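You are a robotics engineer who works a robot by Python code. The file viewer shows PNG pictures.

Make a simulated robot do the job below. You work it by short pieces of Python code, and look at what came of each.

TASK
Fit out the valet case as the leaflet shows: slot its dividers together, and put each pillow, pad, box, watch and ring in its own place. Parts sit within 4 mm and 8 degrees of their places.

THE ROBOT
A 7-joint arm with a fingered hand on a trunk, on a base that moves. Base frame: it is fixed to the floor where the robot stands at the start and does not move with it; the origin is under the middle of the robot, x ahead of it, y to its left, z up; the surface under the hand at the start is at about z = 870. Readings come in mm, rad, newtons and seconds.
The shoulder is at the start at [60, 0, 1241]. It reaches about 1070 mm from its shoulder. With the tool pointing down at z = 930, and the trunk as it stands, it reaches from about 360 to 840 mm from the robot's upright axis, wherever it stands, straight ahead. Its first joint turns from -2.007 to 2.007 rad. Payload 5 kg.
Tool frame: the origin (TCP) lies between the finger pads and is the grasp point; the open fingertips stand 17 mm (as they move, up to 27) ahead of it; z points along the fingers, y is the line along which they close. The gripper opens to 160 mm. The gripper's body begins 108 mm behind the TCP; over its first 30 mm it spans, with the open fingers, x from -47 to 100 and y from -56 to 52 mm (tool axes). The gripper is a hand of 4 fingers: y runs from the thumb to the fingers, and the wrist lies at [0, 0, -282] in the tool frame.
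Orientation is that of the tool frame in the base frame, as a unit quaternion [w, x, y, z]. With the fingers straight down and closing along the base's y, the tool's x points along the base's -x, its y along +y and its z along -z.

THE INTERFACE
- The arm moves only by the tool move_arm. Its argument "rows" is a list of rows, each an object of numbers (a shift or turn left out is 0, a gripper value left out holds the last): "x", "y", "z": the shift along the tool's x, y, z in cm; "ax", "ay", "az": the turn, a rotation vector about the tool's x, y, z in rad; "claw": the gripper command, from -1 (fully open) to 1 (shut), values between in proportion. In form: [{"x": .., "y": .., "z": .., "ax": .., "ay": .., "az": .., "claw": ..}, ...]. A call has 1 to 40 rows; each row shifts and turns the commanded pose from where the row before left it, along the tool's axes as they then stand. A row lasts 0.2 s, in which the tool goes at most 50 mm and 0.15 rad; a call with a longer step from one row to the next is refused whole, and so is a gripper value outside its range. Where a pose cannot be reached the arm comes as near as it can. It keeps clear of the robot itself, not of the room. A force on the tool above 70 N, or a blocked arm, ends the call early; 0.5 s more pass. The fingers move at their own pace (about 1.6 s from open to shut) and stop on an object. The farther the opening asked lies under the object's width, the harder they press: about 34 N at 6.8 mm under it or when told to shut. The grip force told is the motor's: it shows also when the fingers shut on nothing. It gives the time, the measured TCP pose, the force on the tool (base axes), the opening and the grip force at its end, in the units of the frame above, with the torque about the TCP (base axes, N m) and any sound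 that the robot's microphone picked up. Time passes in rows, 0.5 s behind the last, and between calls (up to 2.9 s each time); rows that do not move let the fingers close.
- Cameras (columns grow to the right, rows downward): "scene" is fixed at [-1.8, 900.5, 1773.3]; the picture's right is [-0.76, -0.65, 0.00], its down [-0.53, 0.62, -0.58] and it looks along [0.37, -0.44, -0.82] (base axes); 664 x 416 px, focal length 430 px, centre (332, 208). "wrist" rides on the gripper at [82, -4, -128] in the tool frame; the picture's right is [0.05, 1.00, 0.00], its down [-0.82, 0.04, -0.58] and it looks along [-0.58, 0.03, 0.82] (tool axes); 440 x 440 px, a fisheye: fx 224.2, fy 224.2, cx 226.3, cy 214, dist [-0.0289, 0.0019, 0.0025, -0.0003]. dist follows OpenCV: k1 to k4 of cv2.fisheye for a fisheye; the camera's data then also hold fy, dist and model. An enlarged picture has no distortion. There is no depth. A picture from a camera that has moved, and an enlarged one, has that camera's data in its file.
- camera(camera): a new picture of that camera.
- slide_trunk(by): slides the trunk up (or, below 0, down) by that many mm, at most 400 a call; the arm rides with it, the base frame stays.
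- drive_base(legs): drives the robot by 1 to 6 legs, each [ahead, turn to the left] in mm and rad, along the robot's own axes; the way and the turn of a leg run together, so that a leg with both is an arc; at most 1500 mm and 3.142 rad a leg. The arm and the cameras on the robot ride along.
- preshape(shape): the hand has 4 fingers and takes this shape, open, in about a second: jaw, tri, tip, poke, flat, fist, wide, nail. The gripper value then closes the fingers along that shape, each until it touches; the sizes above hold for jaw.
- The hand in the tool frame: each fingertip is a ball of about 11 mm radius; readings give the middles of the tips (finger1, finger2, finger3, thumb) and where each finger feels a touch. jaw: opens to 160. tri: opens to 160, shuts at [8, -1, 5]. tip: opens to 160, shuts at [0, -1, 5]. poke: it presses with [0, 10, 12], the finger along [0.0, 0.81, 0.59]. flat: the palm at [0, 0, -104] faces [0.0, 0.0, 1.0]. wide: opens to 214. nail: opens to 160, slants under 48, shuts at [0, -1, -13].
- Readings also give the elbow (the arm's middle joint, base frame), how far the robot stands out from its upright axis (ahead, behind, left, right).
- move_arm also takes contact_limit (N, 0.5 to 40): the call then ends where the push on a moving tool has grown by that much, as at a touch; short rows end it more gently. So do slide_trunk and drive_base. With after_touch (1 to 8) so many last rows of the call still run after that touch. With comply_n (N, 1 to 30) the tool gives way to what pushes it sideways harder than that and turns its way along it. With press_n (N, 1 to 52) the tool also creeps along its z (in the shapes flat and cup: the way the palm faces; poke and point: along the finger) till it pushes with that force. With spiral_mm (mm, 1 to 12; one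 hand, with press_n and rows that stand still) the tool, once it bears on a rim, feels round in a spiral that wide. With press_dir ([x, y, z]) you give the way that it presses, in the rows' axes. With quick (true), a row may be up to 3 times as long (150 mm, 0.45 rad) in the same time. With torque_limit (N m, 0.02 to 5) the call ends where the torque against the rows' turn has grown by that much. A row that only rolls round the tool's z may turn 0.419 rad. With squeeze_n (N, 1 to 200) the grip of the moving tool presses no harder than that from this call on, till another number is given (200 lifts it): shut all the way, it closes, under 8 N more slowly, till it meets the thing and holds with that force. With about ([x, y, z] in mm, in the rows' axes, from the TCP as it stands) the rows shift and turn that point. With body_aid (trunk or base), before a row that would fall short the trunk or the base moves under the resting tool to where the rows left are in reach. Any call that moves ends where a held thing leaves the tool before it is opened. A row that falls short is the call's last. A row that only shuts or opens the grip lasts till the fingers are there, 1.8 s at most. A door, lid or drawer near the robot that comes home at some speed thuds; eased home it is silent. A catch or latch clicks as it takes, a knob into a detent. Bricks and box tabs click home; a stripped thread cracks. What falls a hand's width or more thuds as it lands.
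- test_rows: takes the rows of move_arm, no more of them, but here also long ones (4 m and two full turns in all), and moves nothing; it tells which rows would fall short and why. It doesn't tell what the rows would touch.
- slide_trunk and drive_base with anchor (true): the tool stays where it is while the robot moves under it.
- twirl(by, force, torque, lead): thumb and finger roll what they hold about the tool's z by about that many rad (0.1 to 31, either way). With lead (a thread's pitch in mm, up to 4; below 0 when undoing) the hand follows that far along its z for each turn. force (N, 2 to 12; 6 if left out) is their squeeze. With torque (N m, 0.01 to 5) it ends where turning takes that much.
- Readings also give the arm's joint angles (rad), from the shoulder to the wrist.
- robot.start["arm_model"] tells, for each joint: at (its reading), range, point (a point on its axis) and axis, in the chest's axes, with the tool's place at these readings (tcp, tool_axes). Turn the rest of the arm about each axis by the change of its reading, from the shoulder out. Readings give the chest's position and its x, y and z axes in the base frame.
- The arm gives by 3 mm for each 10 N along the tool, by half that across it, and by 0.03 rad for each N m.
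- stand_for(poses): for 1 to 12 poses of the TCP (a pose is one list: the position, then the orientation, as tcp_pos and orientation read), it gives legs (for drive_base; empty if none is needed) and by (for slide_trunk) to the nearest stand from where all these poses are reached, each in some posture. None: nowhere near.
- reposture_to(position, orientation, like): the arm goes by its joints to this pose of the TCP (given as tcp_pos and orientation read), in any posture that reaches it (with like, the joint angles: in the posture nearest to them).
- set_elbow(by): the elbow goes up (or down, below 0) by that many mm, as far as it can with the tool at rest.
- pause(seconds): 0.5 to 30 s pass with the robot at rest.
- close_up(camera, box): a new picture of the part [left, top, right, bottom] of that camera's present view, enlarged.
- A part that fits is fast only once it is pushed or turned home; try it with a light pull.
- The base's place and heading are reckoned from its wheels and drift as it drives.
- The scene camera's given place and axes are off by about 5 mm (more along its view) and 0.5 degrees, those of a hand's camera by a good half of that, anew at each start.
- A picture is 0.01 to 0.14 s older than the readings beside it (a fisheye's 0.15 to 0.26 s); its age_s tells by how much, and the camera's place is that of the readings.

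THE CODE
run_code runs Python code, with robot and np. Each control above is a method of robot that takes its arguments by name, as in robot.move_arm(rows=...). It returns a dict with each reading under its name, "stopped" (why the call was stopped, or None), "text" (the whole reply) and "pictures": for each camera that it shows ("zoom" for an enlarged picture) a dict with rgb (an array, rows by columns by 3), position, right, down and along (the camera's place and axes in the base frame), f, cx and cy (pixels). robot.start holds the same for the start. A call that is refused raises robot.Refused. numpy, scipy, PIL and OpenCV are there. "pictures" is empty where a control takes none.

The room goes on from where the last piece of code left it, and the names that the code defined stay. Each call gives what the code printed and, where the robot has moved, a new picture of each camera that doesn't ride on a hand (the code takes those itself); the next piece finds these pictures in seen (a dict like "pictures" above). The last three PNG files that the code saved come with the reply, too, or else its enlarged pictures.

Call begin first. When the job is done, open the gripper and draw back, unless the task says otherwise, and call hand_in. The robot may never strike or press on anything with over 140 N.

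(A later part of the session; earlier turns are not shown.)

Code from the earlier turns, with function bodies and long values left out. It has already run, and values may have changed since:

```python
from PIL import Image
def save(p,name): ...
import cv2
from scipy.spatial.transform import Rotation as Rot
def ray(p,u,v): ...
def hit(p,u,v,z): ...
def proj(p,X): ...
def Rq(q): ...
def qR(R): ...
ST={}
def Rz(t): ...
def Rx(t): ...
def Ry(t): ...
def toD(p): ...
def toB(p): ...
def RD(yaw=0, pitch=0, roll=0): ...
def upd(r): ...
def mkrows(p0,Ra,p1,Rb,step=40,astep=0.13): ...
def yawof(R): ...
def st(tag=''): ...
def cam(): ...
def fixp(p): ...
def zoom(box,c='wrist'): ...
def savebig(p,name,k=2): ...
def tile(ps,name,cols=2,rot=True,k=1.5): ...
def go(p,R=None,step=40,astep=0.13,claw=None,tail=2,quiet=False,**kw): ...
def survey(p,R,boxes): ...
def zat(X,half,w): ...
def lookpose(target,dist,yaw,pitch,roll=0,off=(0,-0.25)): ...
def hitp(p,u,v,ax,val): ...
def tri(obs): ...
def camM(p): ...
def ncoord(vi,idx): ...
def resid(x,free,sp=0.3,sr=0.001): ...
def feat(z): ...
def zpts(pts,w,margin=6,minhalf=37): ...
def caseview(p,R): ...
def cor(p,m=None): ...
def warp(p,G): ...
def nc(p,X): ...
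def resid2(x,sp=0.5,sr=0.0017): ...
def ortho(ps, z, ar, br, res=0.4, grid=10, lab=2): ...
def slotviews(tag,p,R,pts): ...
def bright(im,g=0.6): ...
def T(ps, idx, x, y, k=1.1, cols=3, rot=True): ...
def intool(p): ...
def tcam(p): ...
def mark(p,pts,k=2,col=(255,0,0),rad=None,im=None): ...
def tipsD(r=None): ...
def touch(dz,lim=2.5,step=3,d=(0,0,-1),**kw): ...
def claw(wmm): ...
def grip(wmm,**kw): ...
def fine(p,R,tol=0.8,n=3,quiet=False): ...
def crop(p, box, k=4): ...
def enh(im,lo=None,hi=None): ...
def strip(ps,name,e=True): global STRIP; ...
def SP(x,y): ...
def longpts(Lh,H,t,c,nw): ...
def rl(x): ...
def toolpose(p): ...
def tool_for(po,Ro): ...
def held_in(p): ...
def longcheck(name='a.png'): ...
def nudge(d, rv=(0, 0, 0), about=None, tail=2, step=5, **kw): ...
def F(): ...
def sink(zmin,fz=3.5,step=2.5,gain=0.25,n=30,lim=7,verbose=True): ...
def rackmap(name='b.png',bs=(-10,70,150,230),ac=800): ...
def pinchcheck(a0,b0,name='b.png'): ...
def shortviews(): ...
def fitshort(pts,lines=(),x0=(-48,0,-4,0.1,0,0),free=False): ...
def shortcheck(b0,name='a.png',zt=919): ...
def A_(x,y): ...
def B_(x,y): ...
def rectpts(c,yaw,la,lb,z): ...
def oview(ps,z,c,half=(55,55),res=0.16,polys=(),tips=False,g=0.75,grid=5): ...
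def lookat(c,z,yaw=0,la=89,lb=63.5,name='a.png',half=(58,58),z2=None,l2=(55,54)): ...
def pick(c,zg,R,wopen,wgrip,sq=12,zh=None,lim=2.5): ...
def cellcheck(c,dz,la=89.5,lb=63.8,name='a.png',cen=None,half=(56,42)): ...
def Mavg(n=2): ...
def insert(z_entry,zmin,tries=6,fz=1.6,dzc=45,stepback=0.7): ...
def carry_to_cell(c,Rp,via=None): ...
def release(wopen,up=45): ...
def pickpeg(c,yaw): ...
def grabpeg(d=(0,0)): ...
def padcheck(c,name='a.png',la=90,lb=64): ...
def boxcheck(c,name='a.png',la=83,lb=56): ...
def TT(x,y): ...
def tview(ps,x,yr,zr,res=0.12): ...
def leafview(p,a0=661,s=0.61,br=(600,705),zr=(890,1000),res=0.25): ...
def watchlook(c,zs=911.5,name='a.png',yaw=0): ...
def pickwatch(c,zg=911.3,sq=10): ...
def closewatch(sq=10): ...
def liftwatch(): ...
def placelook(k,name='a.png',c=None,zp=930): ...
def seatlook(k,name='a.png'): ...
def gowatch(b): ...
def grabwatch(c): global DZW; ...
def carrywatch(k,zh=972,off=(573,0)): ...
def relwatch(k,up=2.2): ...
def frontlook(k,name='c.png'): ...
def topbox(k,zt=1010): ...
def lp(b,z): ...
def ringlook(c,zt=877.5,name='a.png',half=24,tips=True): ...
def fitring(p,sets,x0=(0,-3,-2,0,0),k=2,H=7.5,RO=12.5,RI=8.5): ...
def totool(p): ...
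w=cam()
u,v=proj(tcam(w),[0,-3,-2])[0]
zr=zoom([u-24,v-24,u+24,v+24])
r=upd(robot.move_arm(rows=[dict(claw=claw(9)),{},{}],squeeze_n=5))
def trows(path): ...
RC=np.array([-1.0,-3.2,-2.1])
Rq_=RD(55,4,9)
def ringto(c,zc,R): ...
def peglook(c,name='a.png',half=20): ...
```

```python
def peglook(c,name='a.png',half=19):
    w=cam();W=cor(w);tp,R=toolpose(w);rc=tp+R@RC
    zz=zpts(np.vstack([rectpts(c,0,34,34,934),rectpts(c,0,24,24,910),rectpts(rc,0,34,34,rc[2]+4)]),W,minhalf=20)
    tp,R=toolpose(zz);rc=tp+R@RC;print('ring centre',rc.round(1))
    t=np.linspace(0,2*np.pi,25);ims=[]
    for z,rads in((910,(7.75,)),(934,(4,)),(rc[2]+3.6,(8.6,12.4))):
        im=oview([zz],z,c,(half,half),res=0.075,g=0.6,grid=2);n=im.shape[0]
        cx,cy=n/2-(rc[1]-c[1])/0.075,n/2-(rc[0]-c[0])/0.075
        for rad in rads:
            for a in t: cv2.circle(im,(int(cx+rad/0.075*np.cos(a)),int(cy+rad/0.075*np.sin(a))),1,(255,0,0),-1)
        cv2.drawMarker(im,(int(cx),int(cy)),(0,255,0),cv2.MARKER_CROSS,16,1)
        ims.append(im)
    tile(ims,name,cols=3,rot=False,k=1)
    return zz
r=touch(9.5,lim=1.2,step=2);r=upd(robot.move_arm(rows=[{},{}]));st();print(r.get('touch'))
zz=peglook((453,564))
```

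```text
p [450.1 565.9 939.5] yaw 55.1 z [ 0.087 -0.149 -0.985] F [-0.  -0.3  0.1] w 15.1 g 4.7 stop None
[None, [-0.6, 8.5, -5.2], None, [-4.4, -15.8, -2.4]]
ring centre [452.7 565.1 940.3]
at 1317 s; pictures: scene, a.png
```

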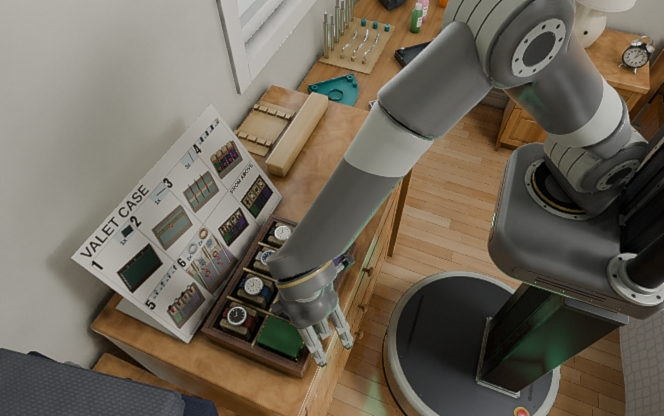

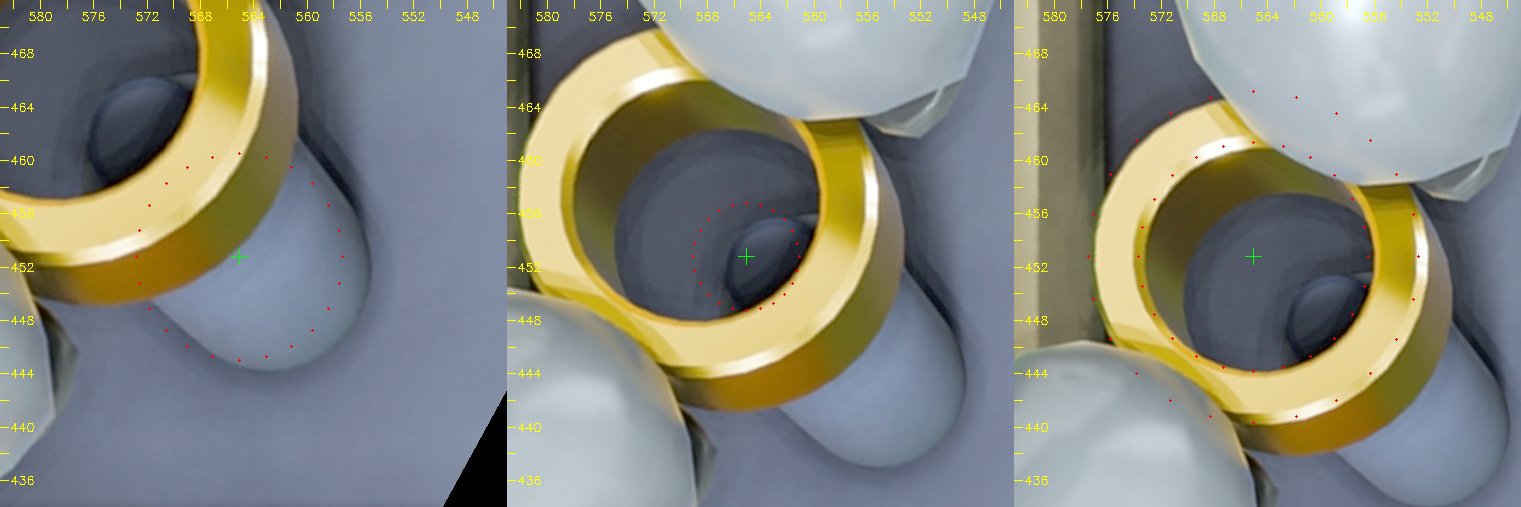

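```python
nudge([-0.6,-1.7,0],quiet=True)
r=sink(931,fz=0.9,step=2,n=5,lim=1.5)
st();print(r.get('touch'))
zz=peglook((453,564))
```

```text
[450.4 564.5 937.4] [ 0.3 -0.  -0.1] [ 0.   -0.02  0.02] 15.1 
[449.8 562.8 935.7] [-0.1  0.3 -0.4] [ 0.02 -0.01  0.01] 15.1 
[448.7 562.8 932.8] [-0.1  0.  -0.2] [ 0.02 -0.05 -0.04] 15.1 
[450.9 562.6 930.4] [-0.   0.2  0. ] [-0.   -0.01 -0.03] 15.1 
 p [450.9 562.6 930.4] yaw 55.1 z [ 0.087 -0.149 -0.985] F [-0.   0.2  0. ] w 15.1 g 4.8 stop None
[None, [0.9, 8.4, -5.4], None, [-3.9, -15.8, -2.1]]
ring centre [453.  563.5 932.8]
at 1322 s; pictures: scene, a.png
```

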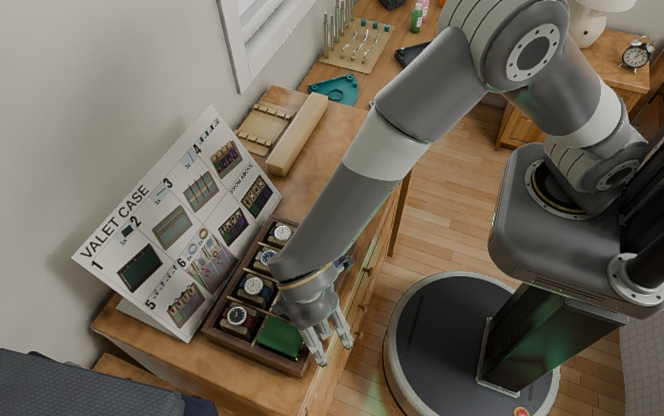

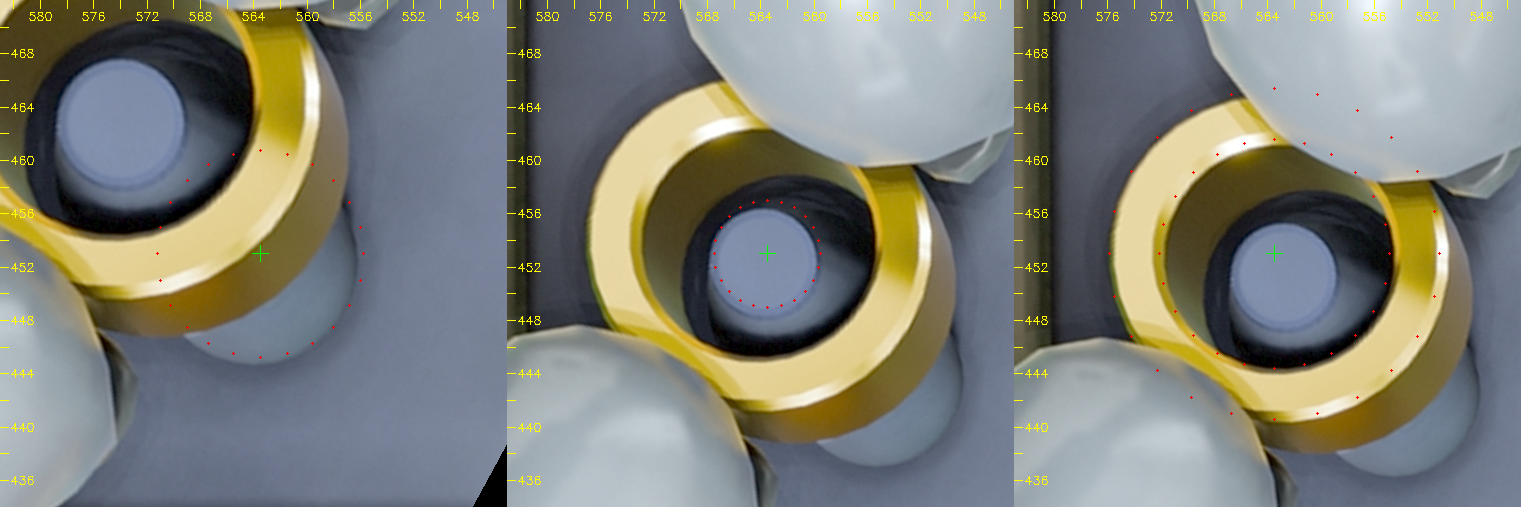

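```python
nudge([-0.2,0.4,0],quiet=True)
r=sink(917,fz=0.8,step=1.6,n=9,lim=1.5)
st();print(r.get('touch'),tipsD().round(0))
zz=peglook((453,564))
```

```text
[450.3 563.1 930.3] [-0.3 -0.  -0.3] [0.   0.   0.03] 15.1 
[450.1 564.7 928.3] [-0.2  0.5  0.2] [ 0.    0.01 -0.02] 15.1 
[450.3 563.  926.4] [-0.1 -0.3 -0.6] [-0.03  0.02  0.02] 15.1 
[450.3 563.9 924.7] [-0.  -0.1 -0.2] [ 0.01 -0.03  0.03] 15.1 
[449.6 563.8 923.5] [-0.2  0.3 -0. ] [ 0.04 -0.03  0.01] 15.1 
[449.8 564.5 920.8] [ 0.   0.  -0.5] [-0.02  0.01 -0.02] 15.1 
[449.5 563.6 920.4] [ 0.3 -0.4  0.9] [0.03 0.01 0.  ] 15.0 S
 p [449.5 563.6 920.4] yaw 55.1 z [ 0.086 -0.148 -0.985] F [ 0.3 -0.4  0.9] w 15.0 g 4.8 stop stopped in row 3: the force on the tool changed by as much as was asked; the commanded pose now lies on the row's line, as far along as the tool got
[None, [-0.7, 11.9, -4.6], None, [-3.8, -15.9, -1.7]] [[350. 595. 907.]
 [435. 575. 928.]
 [384. 644. 901.]
 [468. 551. 937.]]
ring centre [452.8 564.5 922.3]
at 1331 s; pictures: scene, a.png
```

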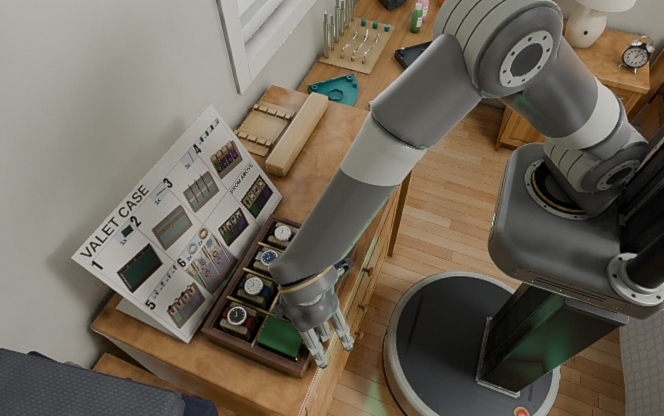

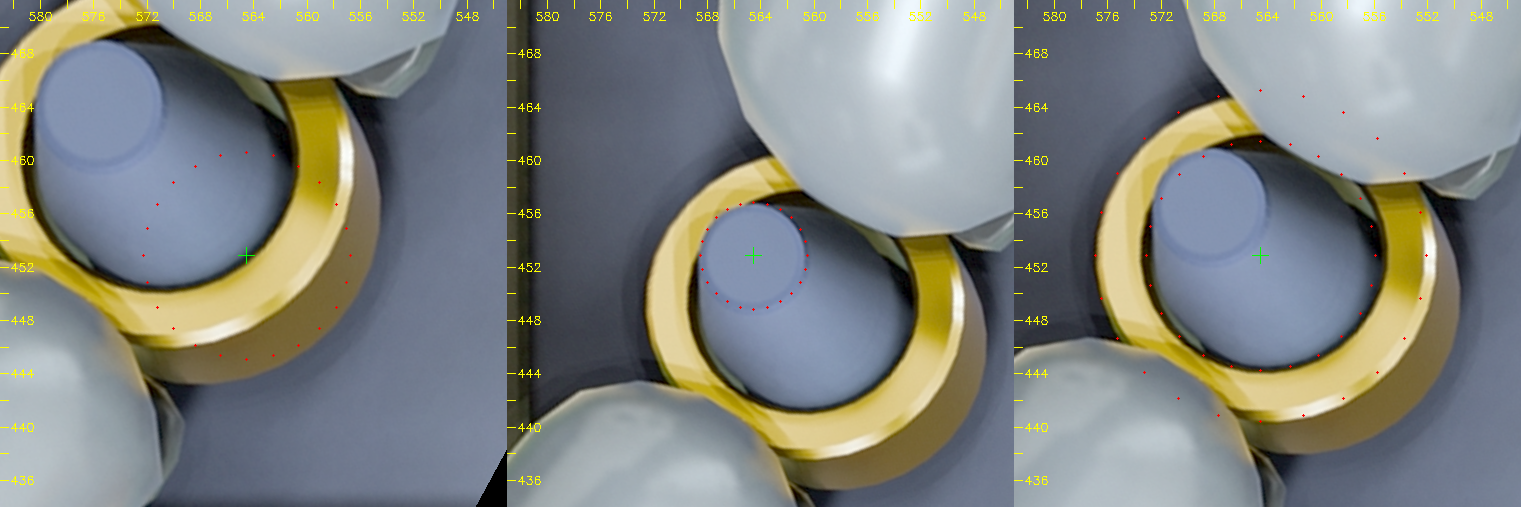

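```python
def relring(up=1.5,wo=26):
    nudge([0,0,up],quiet=True)
    r=upd(robot.move_arm(rows=[dict(claw=claw(19)),{},{},dict(claw=claw(23)),{},{},dict(claw=claw(wo)),{},{}]));st();print(r.get('touch'),r.get('sound'))
    go(ST['p']+[0,0,45],step=5,tail=2)
def ringseat(c,name='a.png',half=19):
    w=cam();W=cor(w)
    zz=zpts(np.vstack([rectpts(c,0,34,34,934),rectpts(c,0,40,40,910)]),W,minhalf=20)
    t=np.linspace(0,2*np.pi,25);ims=[]
    for z,rads in((910,(12.5,)),(917.5,(8.6,12.4)),(934,(4,))):
        im=oview([zz],z,c,(half,half),res=0.075,g=0.6,grid=2);n=im.shape[0]
        for rad in rads:
            for a in t: cv2.circle(im,(int(n/2+rad/0.075*np.cos(a)),int(n/2+rad/0.075*np.sin(a))),1,(255,0,0),-1)
        ims.append(im)
    tile(ims,name,cols=3,rot=False,k=1);return zz
relring()
zz=ringseat((452.6,564))
```

```text
p [450.4 564.4 922.1] yaw 55.1 z [ 0.086 -0.148 -0.985] F [ 0.3 -0.   0.5] w 26.4 g 0.0 stop None
[None, [0.3, 32.2, -4.1], None, None] None
 p [449.5 563.2 967.3] yaw 55.1 z [ 0.088 -0.149 -0.985] F [-0.1  0.1 -0.1] w 25.6 g 0.0 stop None
at 1336 s; pictures: scene, a.png
```

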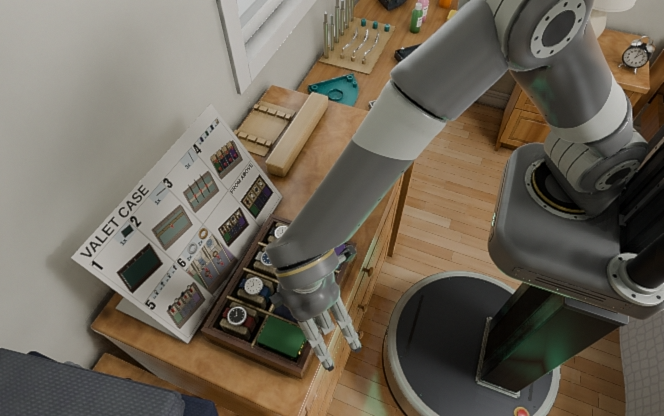

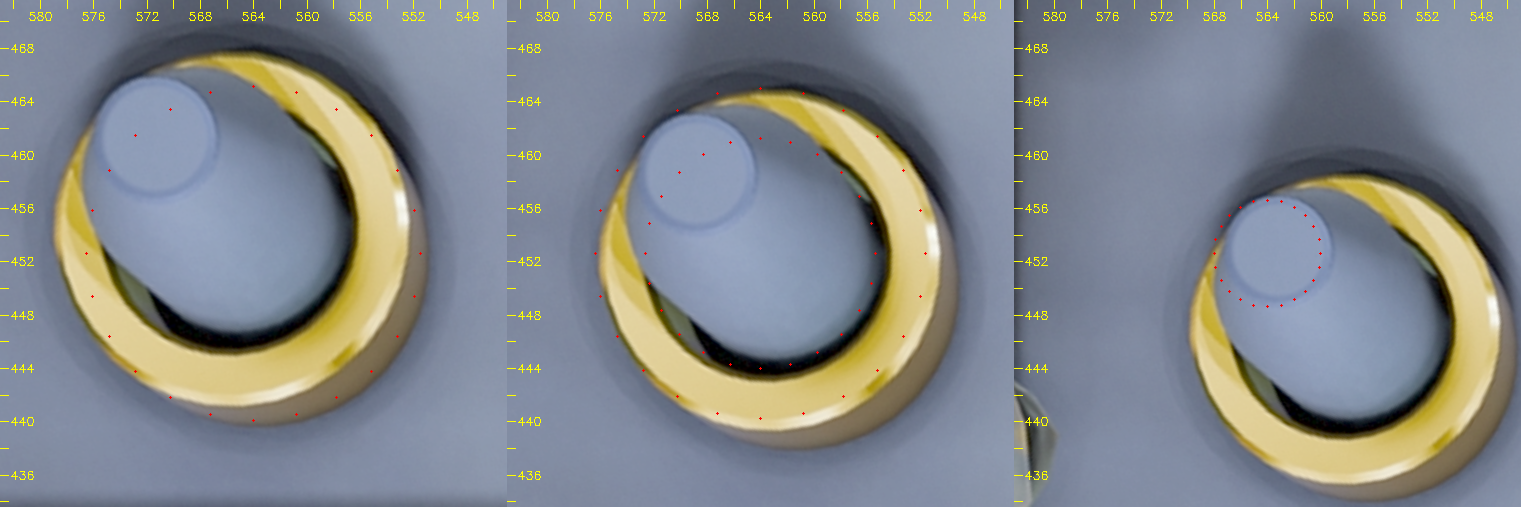

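```python
go(np.r_[ST['p'][:2],1000],RD(55,0,0),step=15,quiet=True,tail=0)
go([470,420,1000],RD(-25,0,0),step=25,astep=0.12,quiet=True,tail=0)
Rr=RD(-105,0,0)
go([457,337,990],Rr,step=25,astep=0.12,quiet=True)
grip(44);r=grip(38);print(r['width'],r['fingertips'])
go([457,337,935],Rr,step=15,quiet=True)
r=touch(28,lim=2,step=4);r=upd(robot.move_arm(rows=[{},{}]));st()
zz=ringlook((457,337),zt=878)
w=cam();savebig(w,'b.png',1.6)
```

```text
36.7 [[30.0, 115.9, -7.6], [0.6, 28.6, -11.5], [-30.1, 116.0, -7.8], [0.3, -31.0, -14.4]]
 p [456.3 338.2 904.8] yaw -105.0 z [-0.002 -0.001 -1.   ] F [-0.   0.  -0.3] w 36.7 g 0.0 stop None
tool [454.6 338.2 906.9] yaw -104.9
at 1350 s; pictures: scene, a.png, b.png
```

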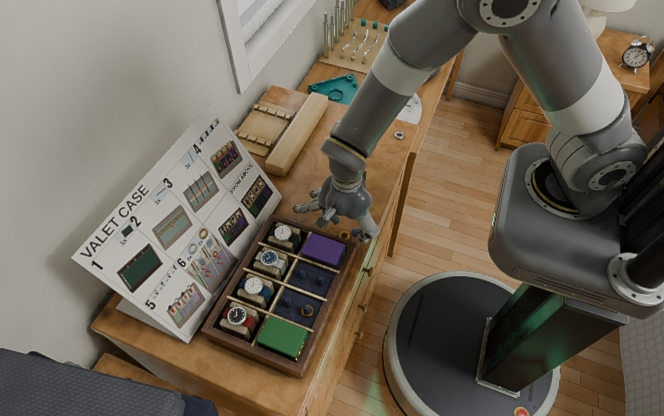

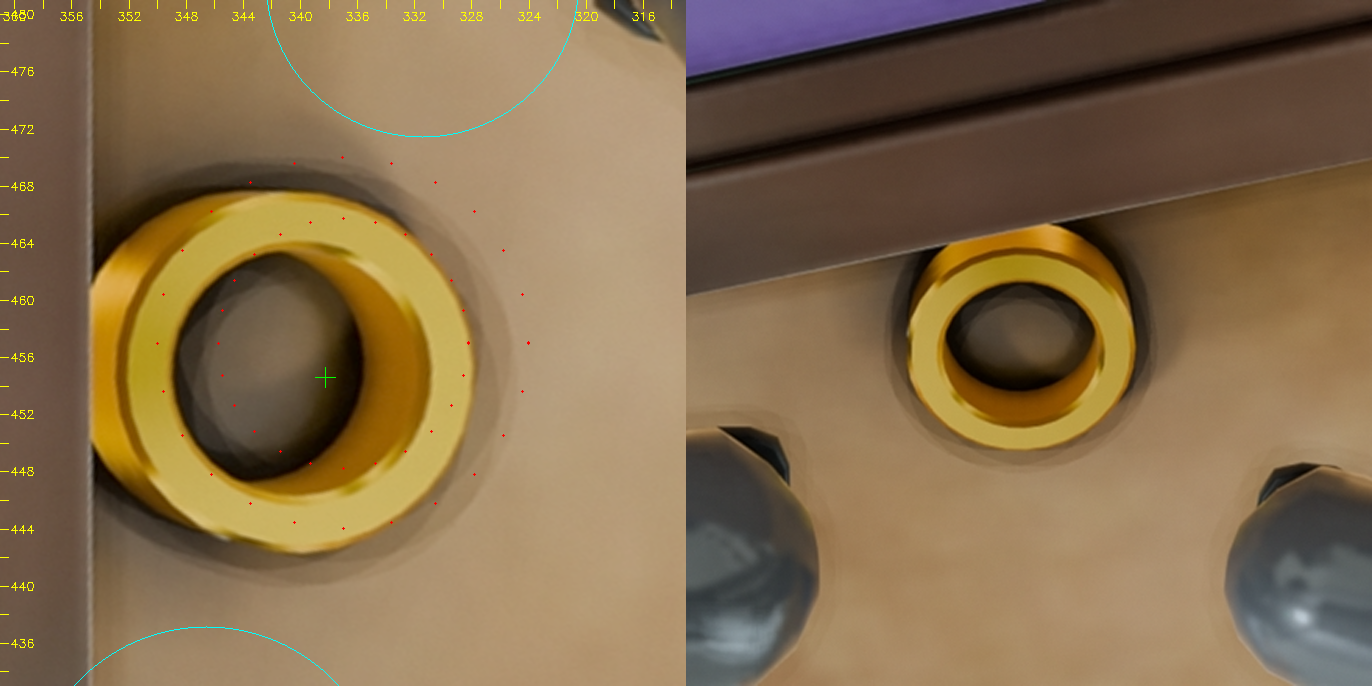

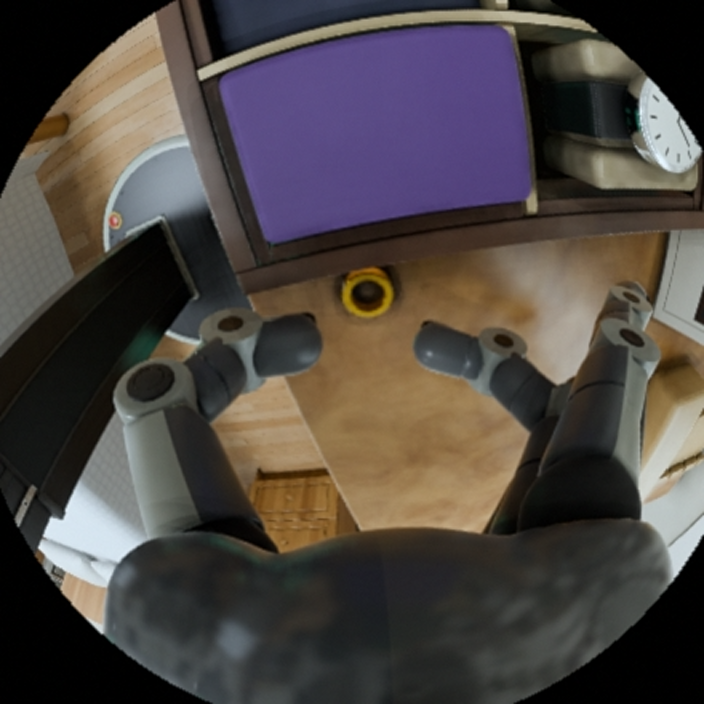

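```python
r=upd(robot.move_arm(rows=[{},{}]));print(r['width'],r['fingertips'])
if max(r['fingertips'][0][2],r['fingertips'][2][2])>-11:
    go(np.r_[ST['p'][:2],975],step=15,quiet=True)
    r=upd(robot.preshape(shape='nail'));print(r['fingertips'])
    for wv in (70,46,38): r=grip(wv);print(r['width'],r['fingertips'])
    go([455,339,930],Rr,step=15,quiet=True);print(ST['r']['fingertips'])
```

```text
36.7 [[30.0, 121.0, -12.6], [0.6, 28.6, -11.5], [-30.3, 118.3, -10.0], [0.3, -31.0, -14.4]]
[[30.4, 125.2, -15.4], [0.6, 77.6, 6.8], [-30.3, 118.3, -10.0], [0.1, -78.9, 4.3]]
70.6 [[30.4, 125.2, -15.4], [0.1, 45.1, 4.5], [-29.7, 118.5, -8.7], [0.5, -47.9, 3.7]]
47.4 [[29.8, 124.0, -13.2], [-0.7, 33.8, -10.9], [-29.8, 124.9, -15.0], [-0.5, -36.4, -13.6]]
37.3 [[29.4, 124.8, -14.9], [-0.1, 28.7, -11.6], [-29.8, 124.9, -15.0], [-0.4, -32.0, -13.1]]
[[29.4, 124.8, -14.9], [-0.1, 28.7, -11.6], [-29.8, 124.9, -15.0], [-0.4, -32.0, -13.1]]
at 1361 s; pictures: scene
```

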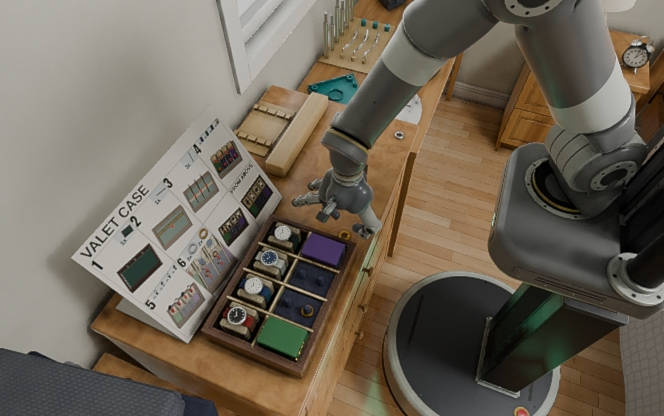

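```python
def ringdown(c,R):
    r=go([c[0],c[1],895],R,step=5,contact_limit=2.5,quiet=True)
    if r['stopped']: return False
    fine([c[0],c[1],886],R,tol=1.0)
    r=touch(20,lim=1.5,step=2);r=upd(robot.move_arm(rows=[{},{}]));st();print(r.get('touch'),r['fingertips'])
    return ST['p'][2]<873
ok=ringdown((455.4,340.2),Rr)
zz=ringlook((455,340.3),zt=ST['p'][2]+8.3)
```

```text
p [456.  340.7 885.6] yaw -104.9 z [-0.005 -0.003 -1.   ] F [-0.   0.1  0. ] w 37.3 g 0.0 stop None
 p [455.2 339.7 869.3] yaw -104.9 z [-0.004 -0.002 -1.   ] F [-1.   0.4 -0.1] w 37.7 g 0.1 stop stopped in row 10: the force on the tool changed by as much as was asked; the commanded pose now lies on the row's line, as far along as the tool got
 p [455.2 339.8 869.2] yaw -104.9 z [-0.005 -0.003 -1.   ] F [-0.1  0.2  0.6] w 38.3 g 0.3 stop None
[None, [5.2, 22.1, -1.0], None, None] [[29.4, 124.8, -14.9], [-0.3, 30.0, -12.2], [-29.8, 124.9, -15.0], [-0.4, -32.0, -13.1]]
tool [455.7 339.3 869.8] yaw -105.0
at 1369 s; pictures: scene, a.png
```

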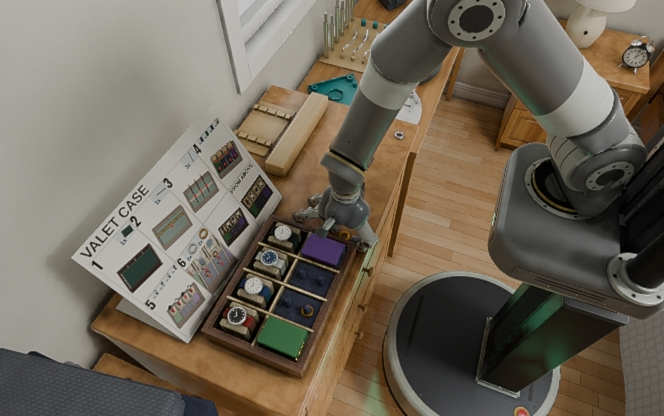

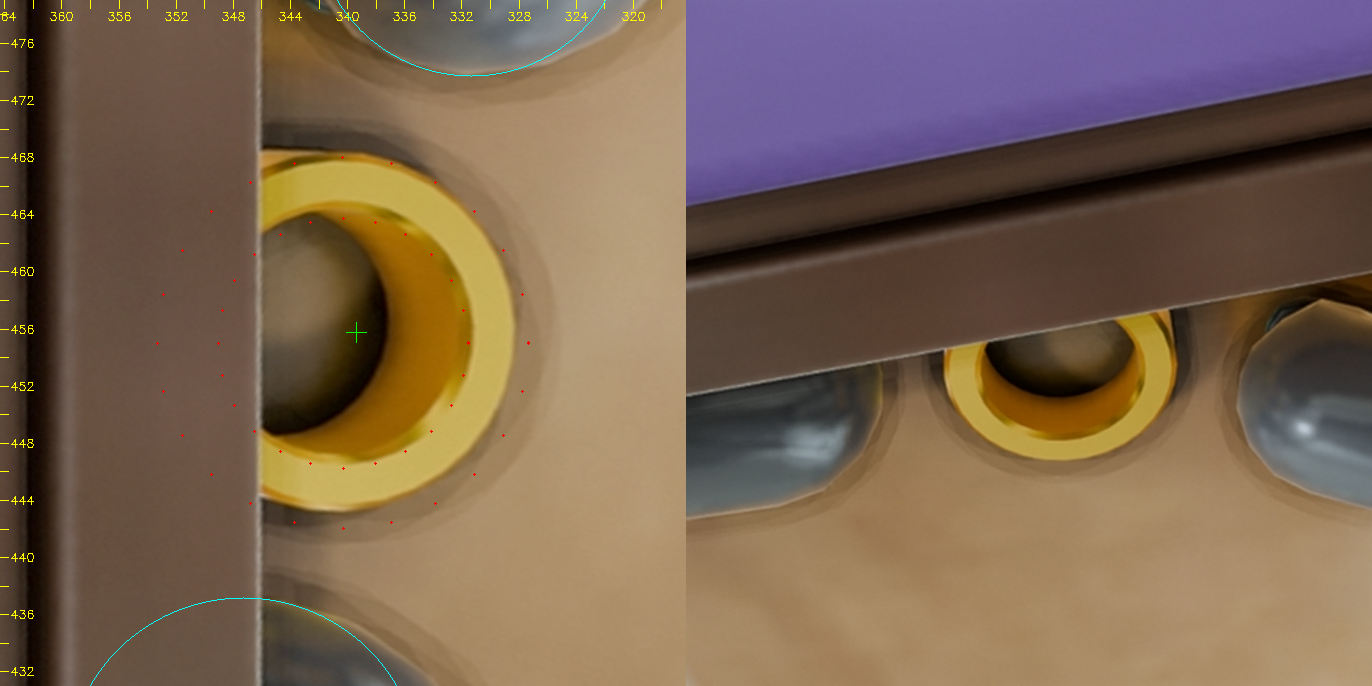

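```python
def ringgrab(d):
    nudge([d[0],d[1],0.6],quiet=True)
    r=upd(robot.move_arm(rows=[{},{},{}],press_n=3));st();print(r.get('touch'))
    r=upd(robot.move_arm(rows=[dict(claw=1),{},{}],press_n=3,squeeze_n=5));st();print(r.get('touch'),r['fingertips'])
    r=upd(robot.move_arm(rows=[dict(z=-0.8),dict(z=-0.8),{},{}]));st();print(r.get('touch'),r['fingertips'])
def ringzoom(name='a.png'):
    w=cam();u,v=proj(tcam(w),[0,-3,-2])[0]
    zr=zoom([u-24,v-24,u+24,v+24]);im=cv2.resize(np.asarray(zr['rgb']).astype(np.uint8),None,fx=2,fy=2,interpolation=cv2.INTER_CUBIC)
    t=np.linspace(0,2*np.pi,37);Q=Rot.from_rotvec(np.radians([RT[0],RT[1],0])).as_matrix()
    for rad,h in((8.8,-3.55),(12.4,-3.35),(8.5,3.25),(12.5,3.25)):
        P=RC+np.c_[rad*np.cos(t),rad*np.sin(t),np.full_like(t,h)]@Q.T
        for q in proj(tcam(zr),P): cv2.circle(im,(int(round(2*q[0]+.5)),int(round(2*q[1]+.5))),2,(255,0,0) if h<0 else (0,0,255),-1)
    Image.fromarray(im).save(name);return zr
RT=(-12,-4)
ringgrab((0.2,1.1))
if ST['r'].get('touch') and ST['r']['width']>8:
    r=upd(robot.move_arm(rows=[dict(z=-0.8)]*4+[{},{}]));st();print(r.get('touch'))
zr=ringzoom()
```

```text
p [456.5 339.9 868.2] yaw -104.9 z [-0.004 -0.002 -1.   ] F [-0.4 -0.1  1.7] w 38.7 g 0.0 stop None
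[None, [2.8, 23.0, -1.3], None, [-0.4, -31.6, -0.7]]
 p [456.4 340.1 868.4] yaw -104.9 z [-0.005 -0.003 -1.   ] F [-0.2 -0.2  2.8] w 20.3 g 5.0 stop None
[None, [-0.4, 13.2, -6.2], None, [-0.1, -18.2, -5.7]] [[29.4, 124.8, -14.9], [0.2, 18.5, -12.0], [-29.8, 124.9, -15.0], [0.0, -24.8, -14.2]]
 p [455.7 340.7 884.8] yaw -104.9 z [-0.005 -0.003 -1.   ] F [ 0.5  0.2 -0. ] w 16.7 g 4.4 stop None
[None, [-0.3, 8.6, -6.1], None, [1.6, -16.0, -1.7]] [[29.9, 104.6, 0.4], [0.9, 17.4, -11.8], [-30.1, 102.3, 1.0], [0.4, -23.8, -13.7]]
 p [456.2 339.4 913.9] yaw -104.9 z [-0.005 -0.003 -1.   ] F [0.  0.4 0.2] w 16.7 g 4.9 stop None
[None, [-0.6, 8.8, -5.5], None, [0.8, -15.1, -1.4]]
at 1374 s; pictures: scene, a.png
```

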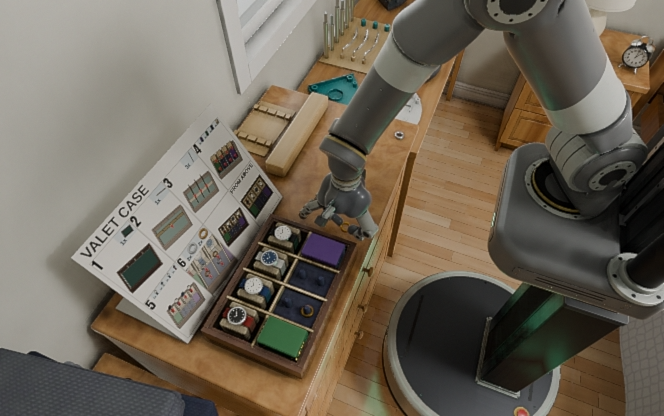

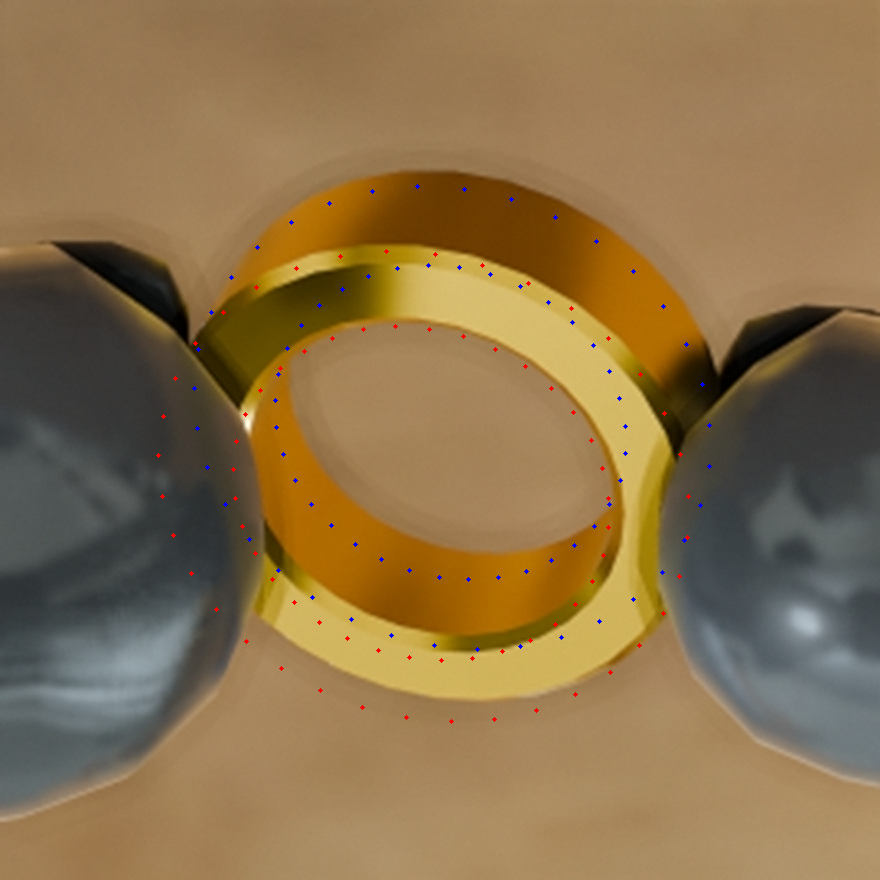

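```python
sets={'ti':[(290,345),(350,322),(410,320),(480,337),(550,380),(600,435),(622,510),(605,578),(550,630),(470,650),(380,635),(300,590)],
'to':[(280,630),(370,680),(470,700),(570,682),(640,640),(260,280),(380,245),(470,257),(560,297),(650,385)],
'bi':[(290,385),(315,465),(390,527),(490,553),(560,543),(612,515)],
'bo':[(250,250),(330,190),(430,170),(530,190),(630,255),(700,345)]}
x,e=fitring(tcam(zr),sets);print(x[:3].round(2),np.degrees(x[3:]).round(1),e)
RC=x[:3].copy();RT=tuple(np.degrees(x[3:]))
go(np.r_[ST['p'][:2],990],step=10,quiet=True,tail=0)
go([475,400,992],RD(-15,0,0),step=15,astep=0.08,quiet=True,tail=0)
Rq_=RD(88,-RT[1]*0.7,4.5)
go(ringto((497,492.7),990,Rq_),Rq_,step=15,astep=0.08);print(ST['r'].get('touch'),ST['r']['joint angles'])
go(ringto((497,492.7),960,Rq_),Rq_,step=8,quiet=True)
fine(ringto((497,492.7),951,Rq_),Rq_,tol=1.3);print(tipsD().round(0))
r=touch(9.5,lim=1.2,step=2);r=upd(robot.move_arm(rows=[{},{}]));st();print(r.get('touch'))
zz=peglook((497,493));w=cam();savebig(w,'b.png',1.6)
```

```text
[ 0.19 -2.76 -2.51] [-14.7   0.4] 2.129524131746085
 p [493.7 493.9 985.2] yaw 88.4 z [ 0.078  0.001 -0.997] F [0.5 0.2 0.3] w 15.8 g 4.6 stop None
[None, [1.2, 8.8, -6.1], None, [0.6, -15.1, -2.0]] [-0.234, 0.543, 0.363, 1.997, -0.581, 0.696, -2.403]
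 p [493.  493.5 948.8] yaw 87.7 z [ 0.078 -0.004 -0.997] F [ 0.2  0.2 -0.3] w 15.8 g 5.0 stop None
[[392. 467. 939.]
 [475. 494. 960.]
 [394. 528. 939.]
 [516. 493. 965.]]
 p [493.3 494.  938.9] yaw 88.0 z [ 0.078 -0.004 -0.997] F [-0.1 -0.1 -0.1] w 15.8 g 5.0 stop None
[None, [0.3, 8.9, -5.7], None, [1.3, -14.9, -2.6]]
ring centre [495.5 493.  943.2]
at 1392 s; pictures: scene, a.png, b.png
```

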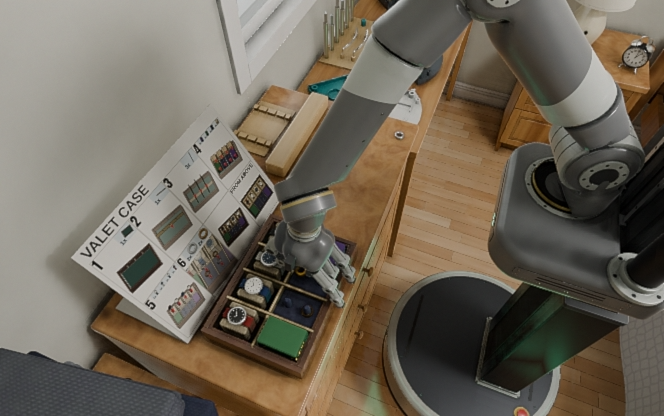

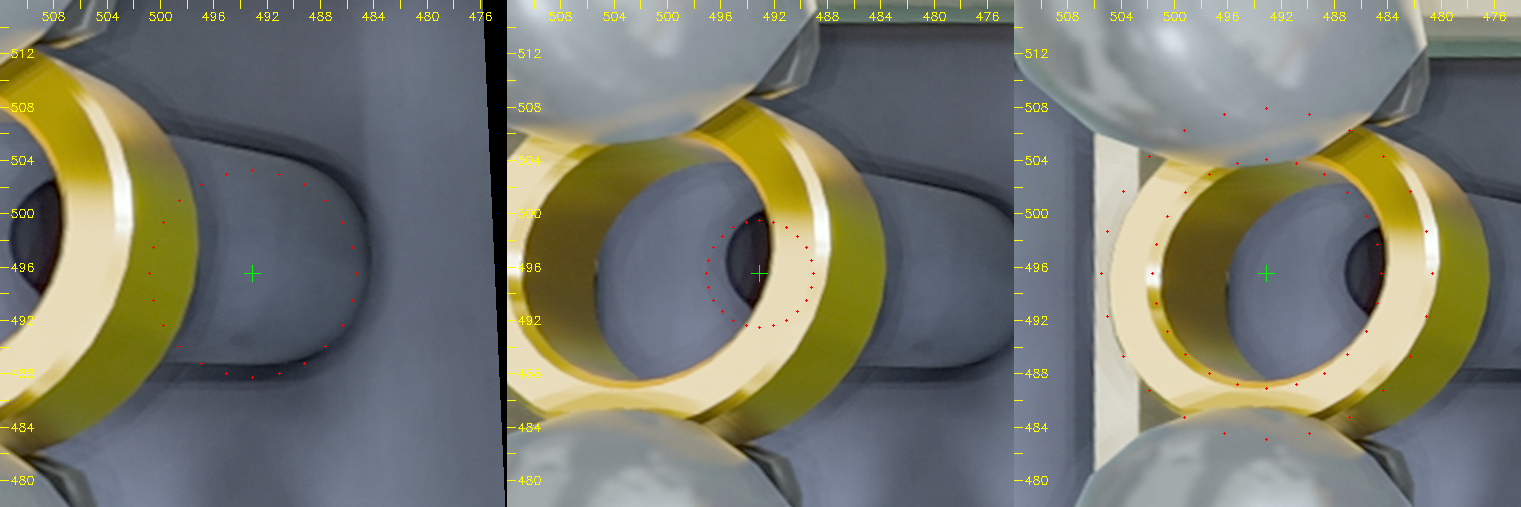

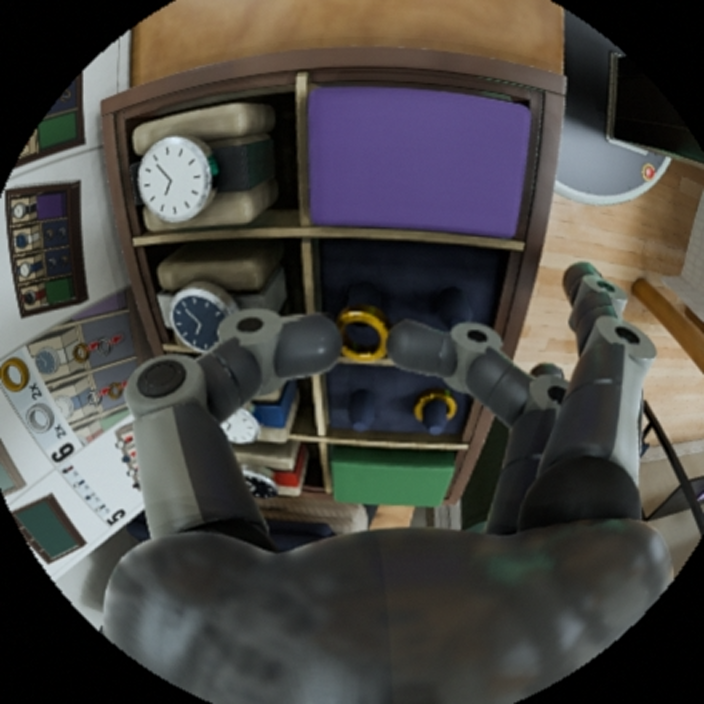

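```python
nudge([0.9,-0.9,0],quiet=True)
r=sink(931,fz=0.8,step=2,n=5,lim=1.5)
st();print(r.get('touch'))
zz=peglook((497,493))
```

```text
[494.5 493.1 940.1] [-0.   0.3 -0. ] [ 0.05 -0.07 -0.01] 15.8 
[494.7 491.2 937.1] [-0.1  0.3 -0.5] [-0.01 -0.05 -0.01] 15.8 
[496.  493.3 934. ] [-0.  -0.2 -0.1] [-0.01 -0.07  0.02] 15.8 
[495.7 491.6 931.7] [-0.  -0.2 -0.3] [-0.04  0.02 -0.01] 15.8 
[495.5 491.9 931.4] [-0.  -0.1  0. ] [-0.01  0.03 -0.02] 14.7 S
 p [495.5 491.9 931.4] yaw 88.0 z [ 0.075 -0.003 -0.997] F [-0.  -0.1  0. ] w 14.7 g 5.1 stop stopped in row 2: the force on the tool changed by as much as was asked; the commanded pose now lies on the row's line, as far along as the tool got
[None, [0.1, 8.0, -9.1], None, [0.3, -15.8, -1.1]]
ring centre [496.1 493.8 935.1]
at 1398 s; pictures: scene, a.png
```

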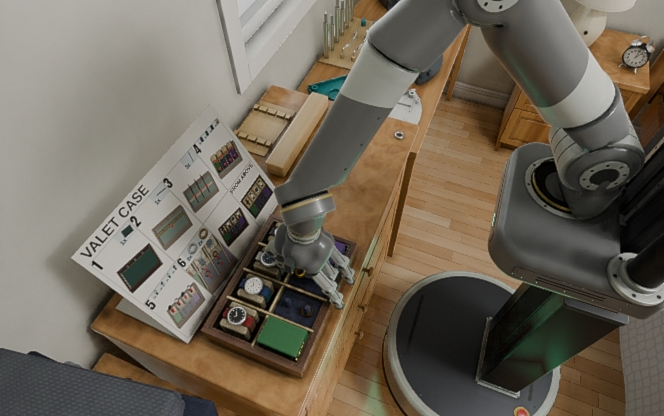

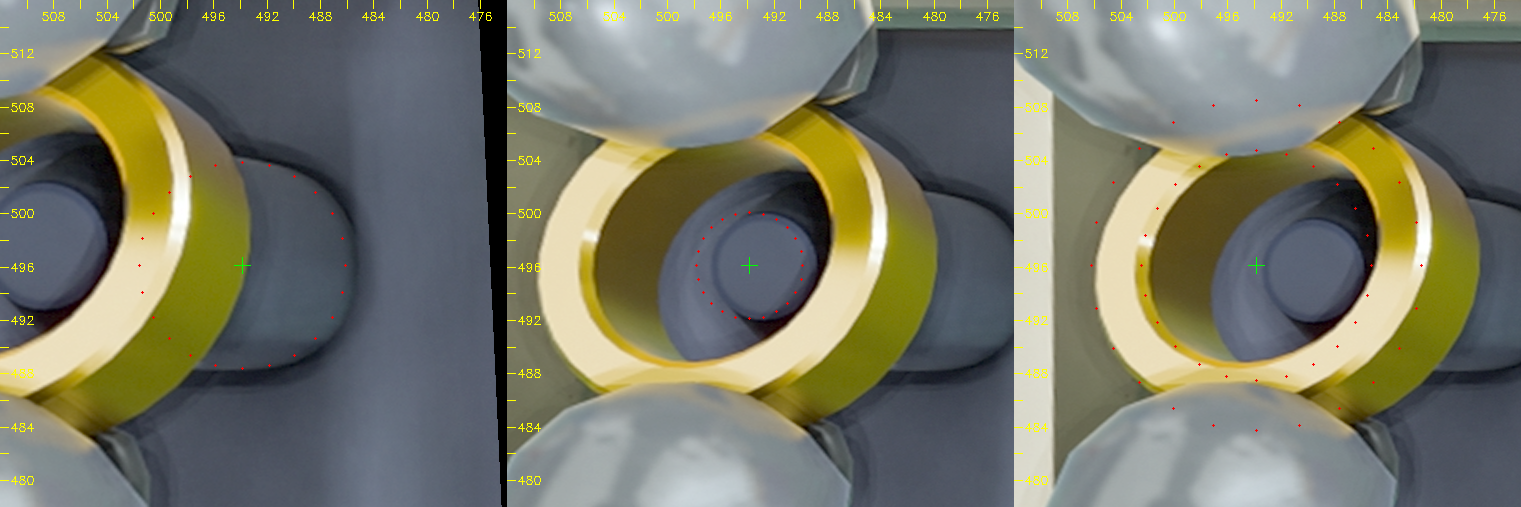

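```python
nudge([0.3,-0.6,0],quiet=True)
r=sink(924,fz=0.8,step=1.6,n=6,lim=1.8)
st();print(r.get('touch'),tipsD().round(0))
zz=peglook((497,493))
```

```text
p [496.  491.1 931.4] yaw 88.0 z [ 0.075 -0.003 -0.997] F [-0.1 -0.1  0.9] w 14.5 g 4.9 stop None
[None, [0.6, 8.9, -8.5], None, [-0.1, -15.0, -0.8]] [[395. 465. 922.]
 [480. 492. 942.]
 [397. 525. 922.]
 [519. 491. 946.]]
ring centre [497.4 493.2 935.4]
at 1400 s; pictures: scene, a.png
```

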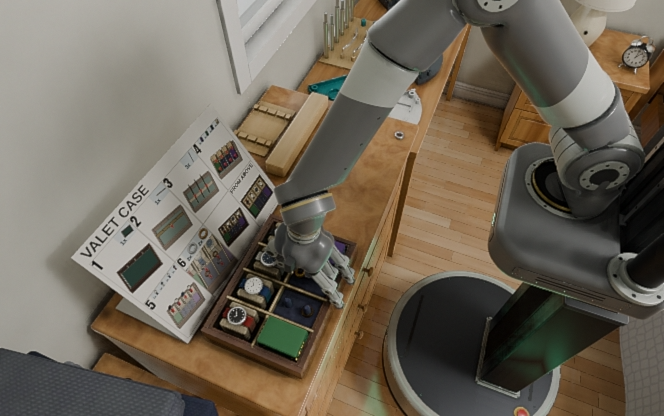

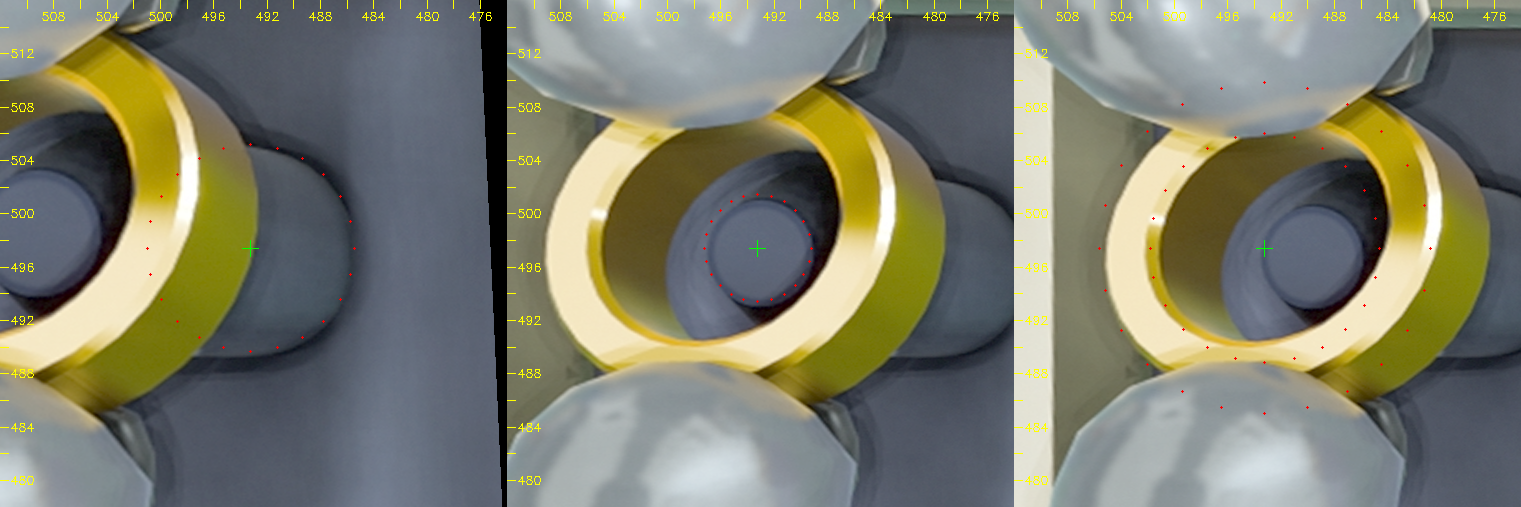

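```python
f,m=Mavg(8);print(f.round(2),m.round(3))
zA=zoom([120,160,230,270]);zB=zoom([220,160,330,270]);tile([zA,zB],'a.png',rot=False,k=1.6)
w=cam();u,v=proj(tcam(w),[0,-3,-2])[0];zr=ringzoom('b.png')
```

```text
[0.08 0.04 0.66] [ 0.011  0.021 -0.007]
at 1404 s; pictures: scene, a.png, b.png
```

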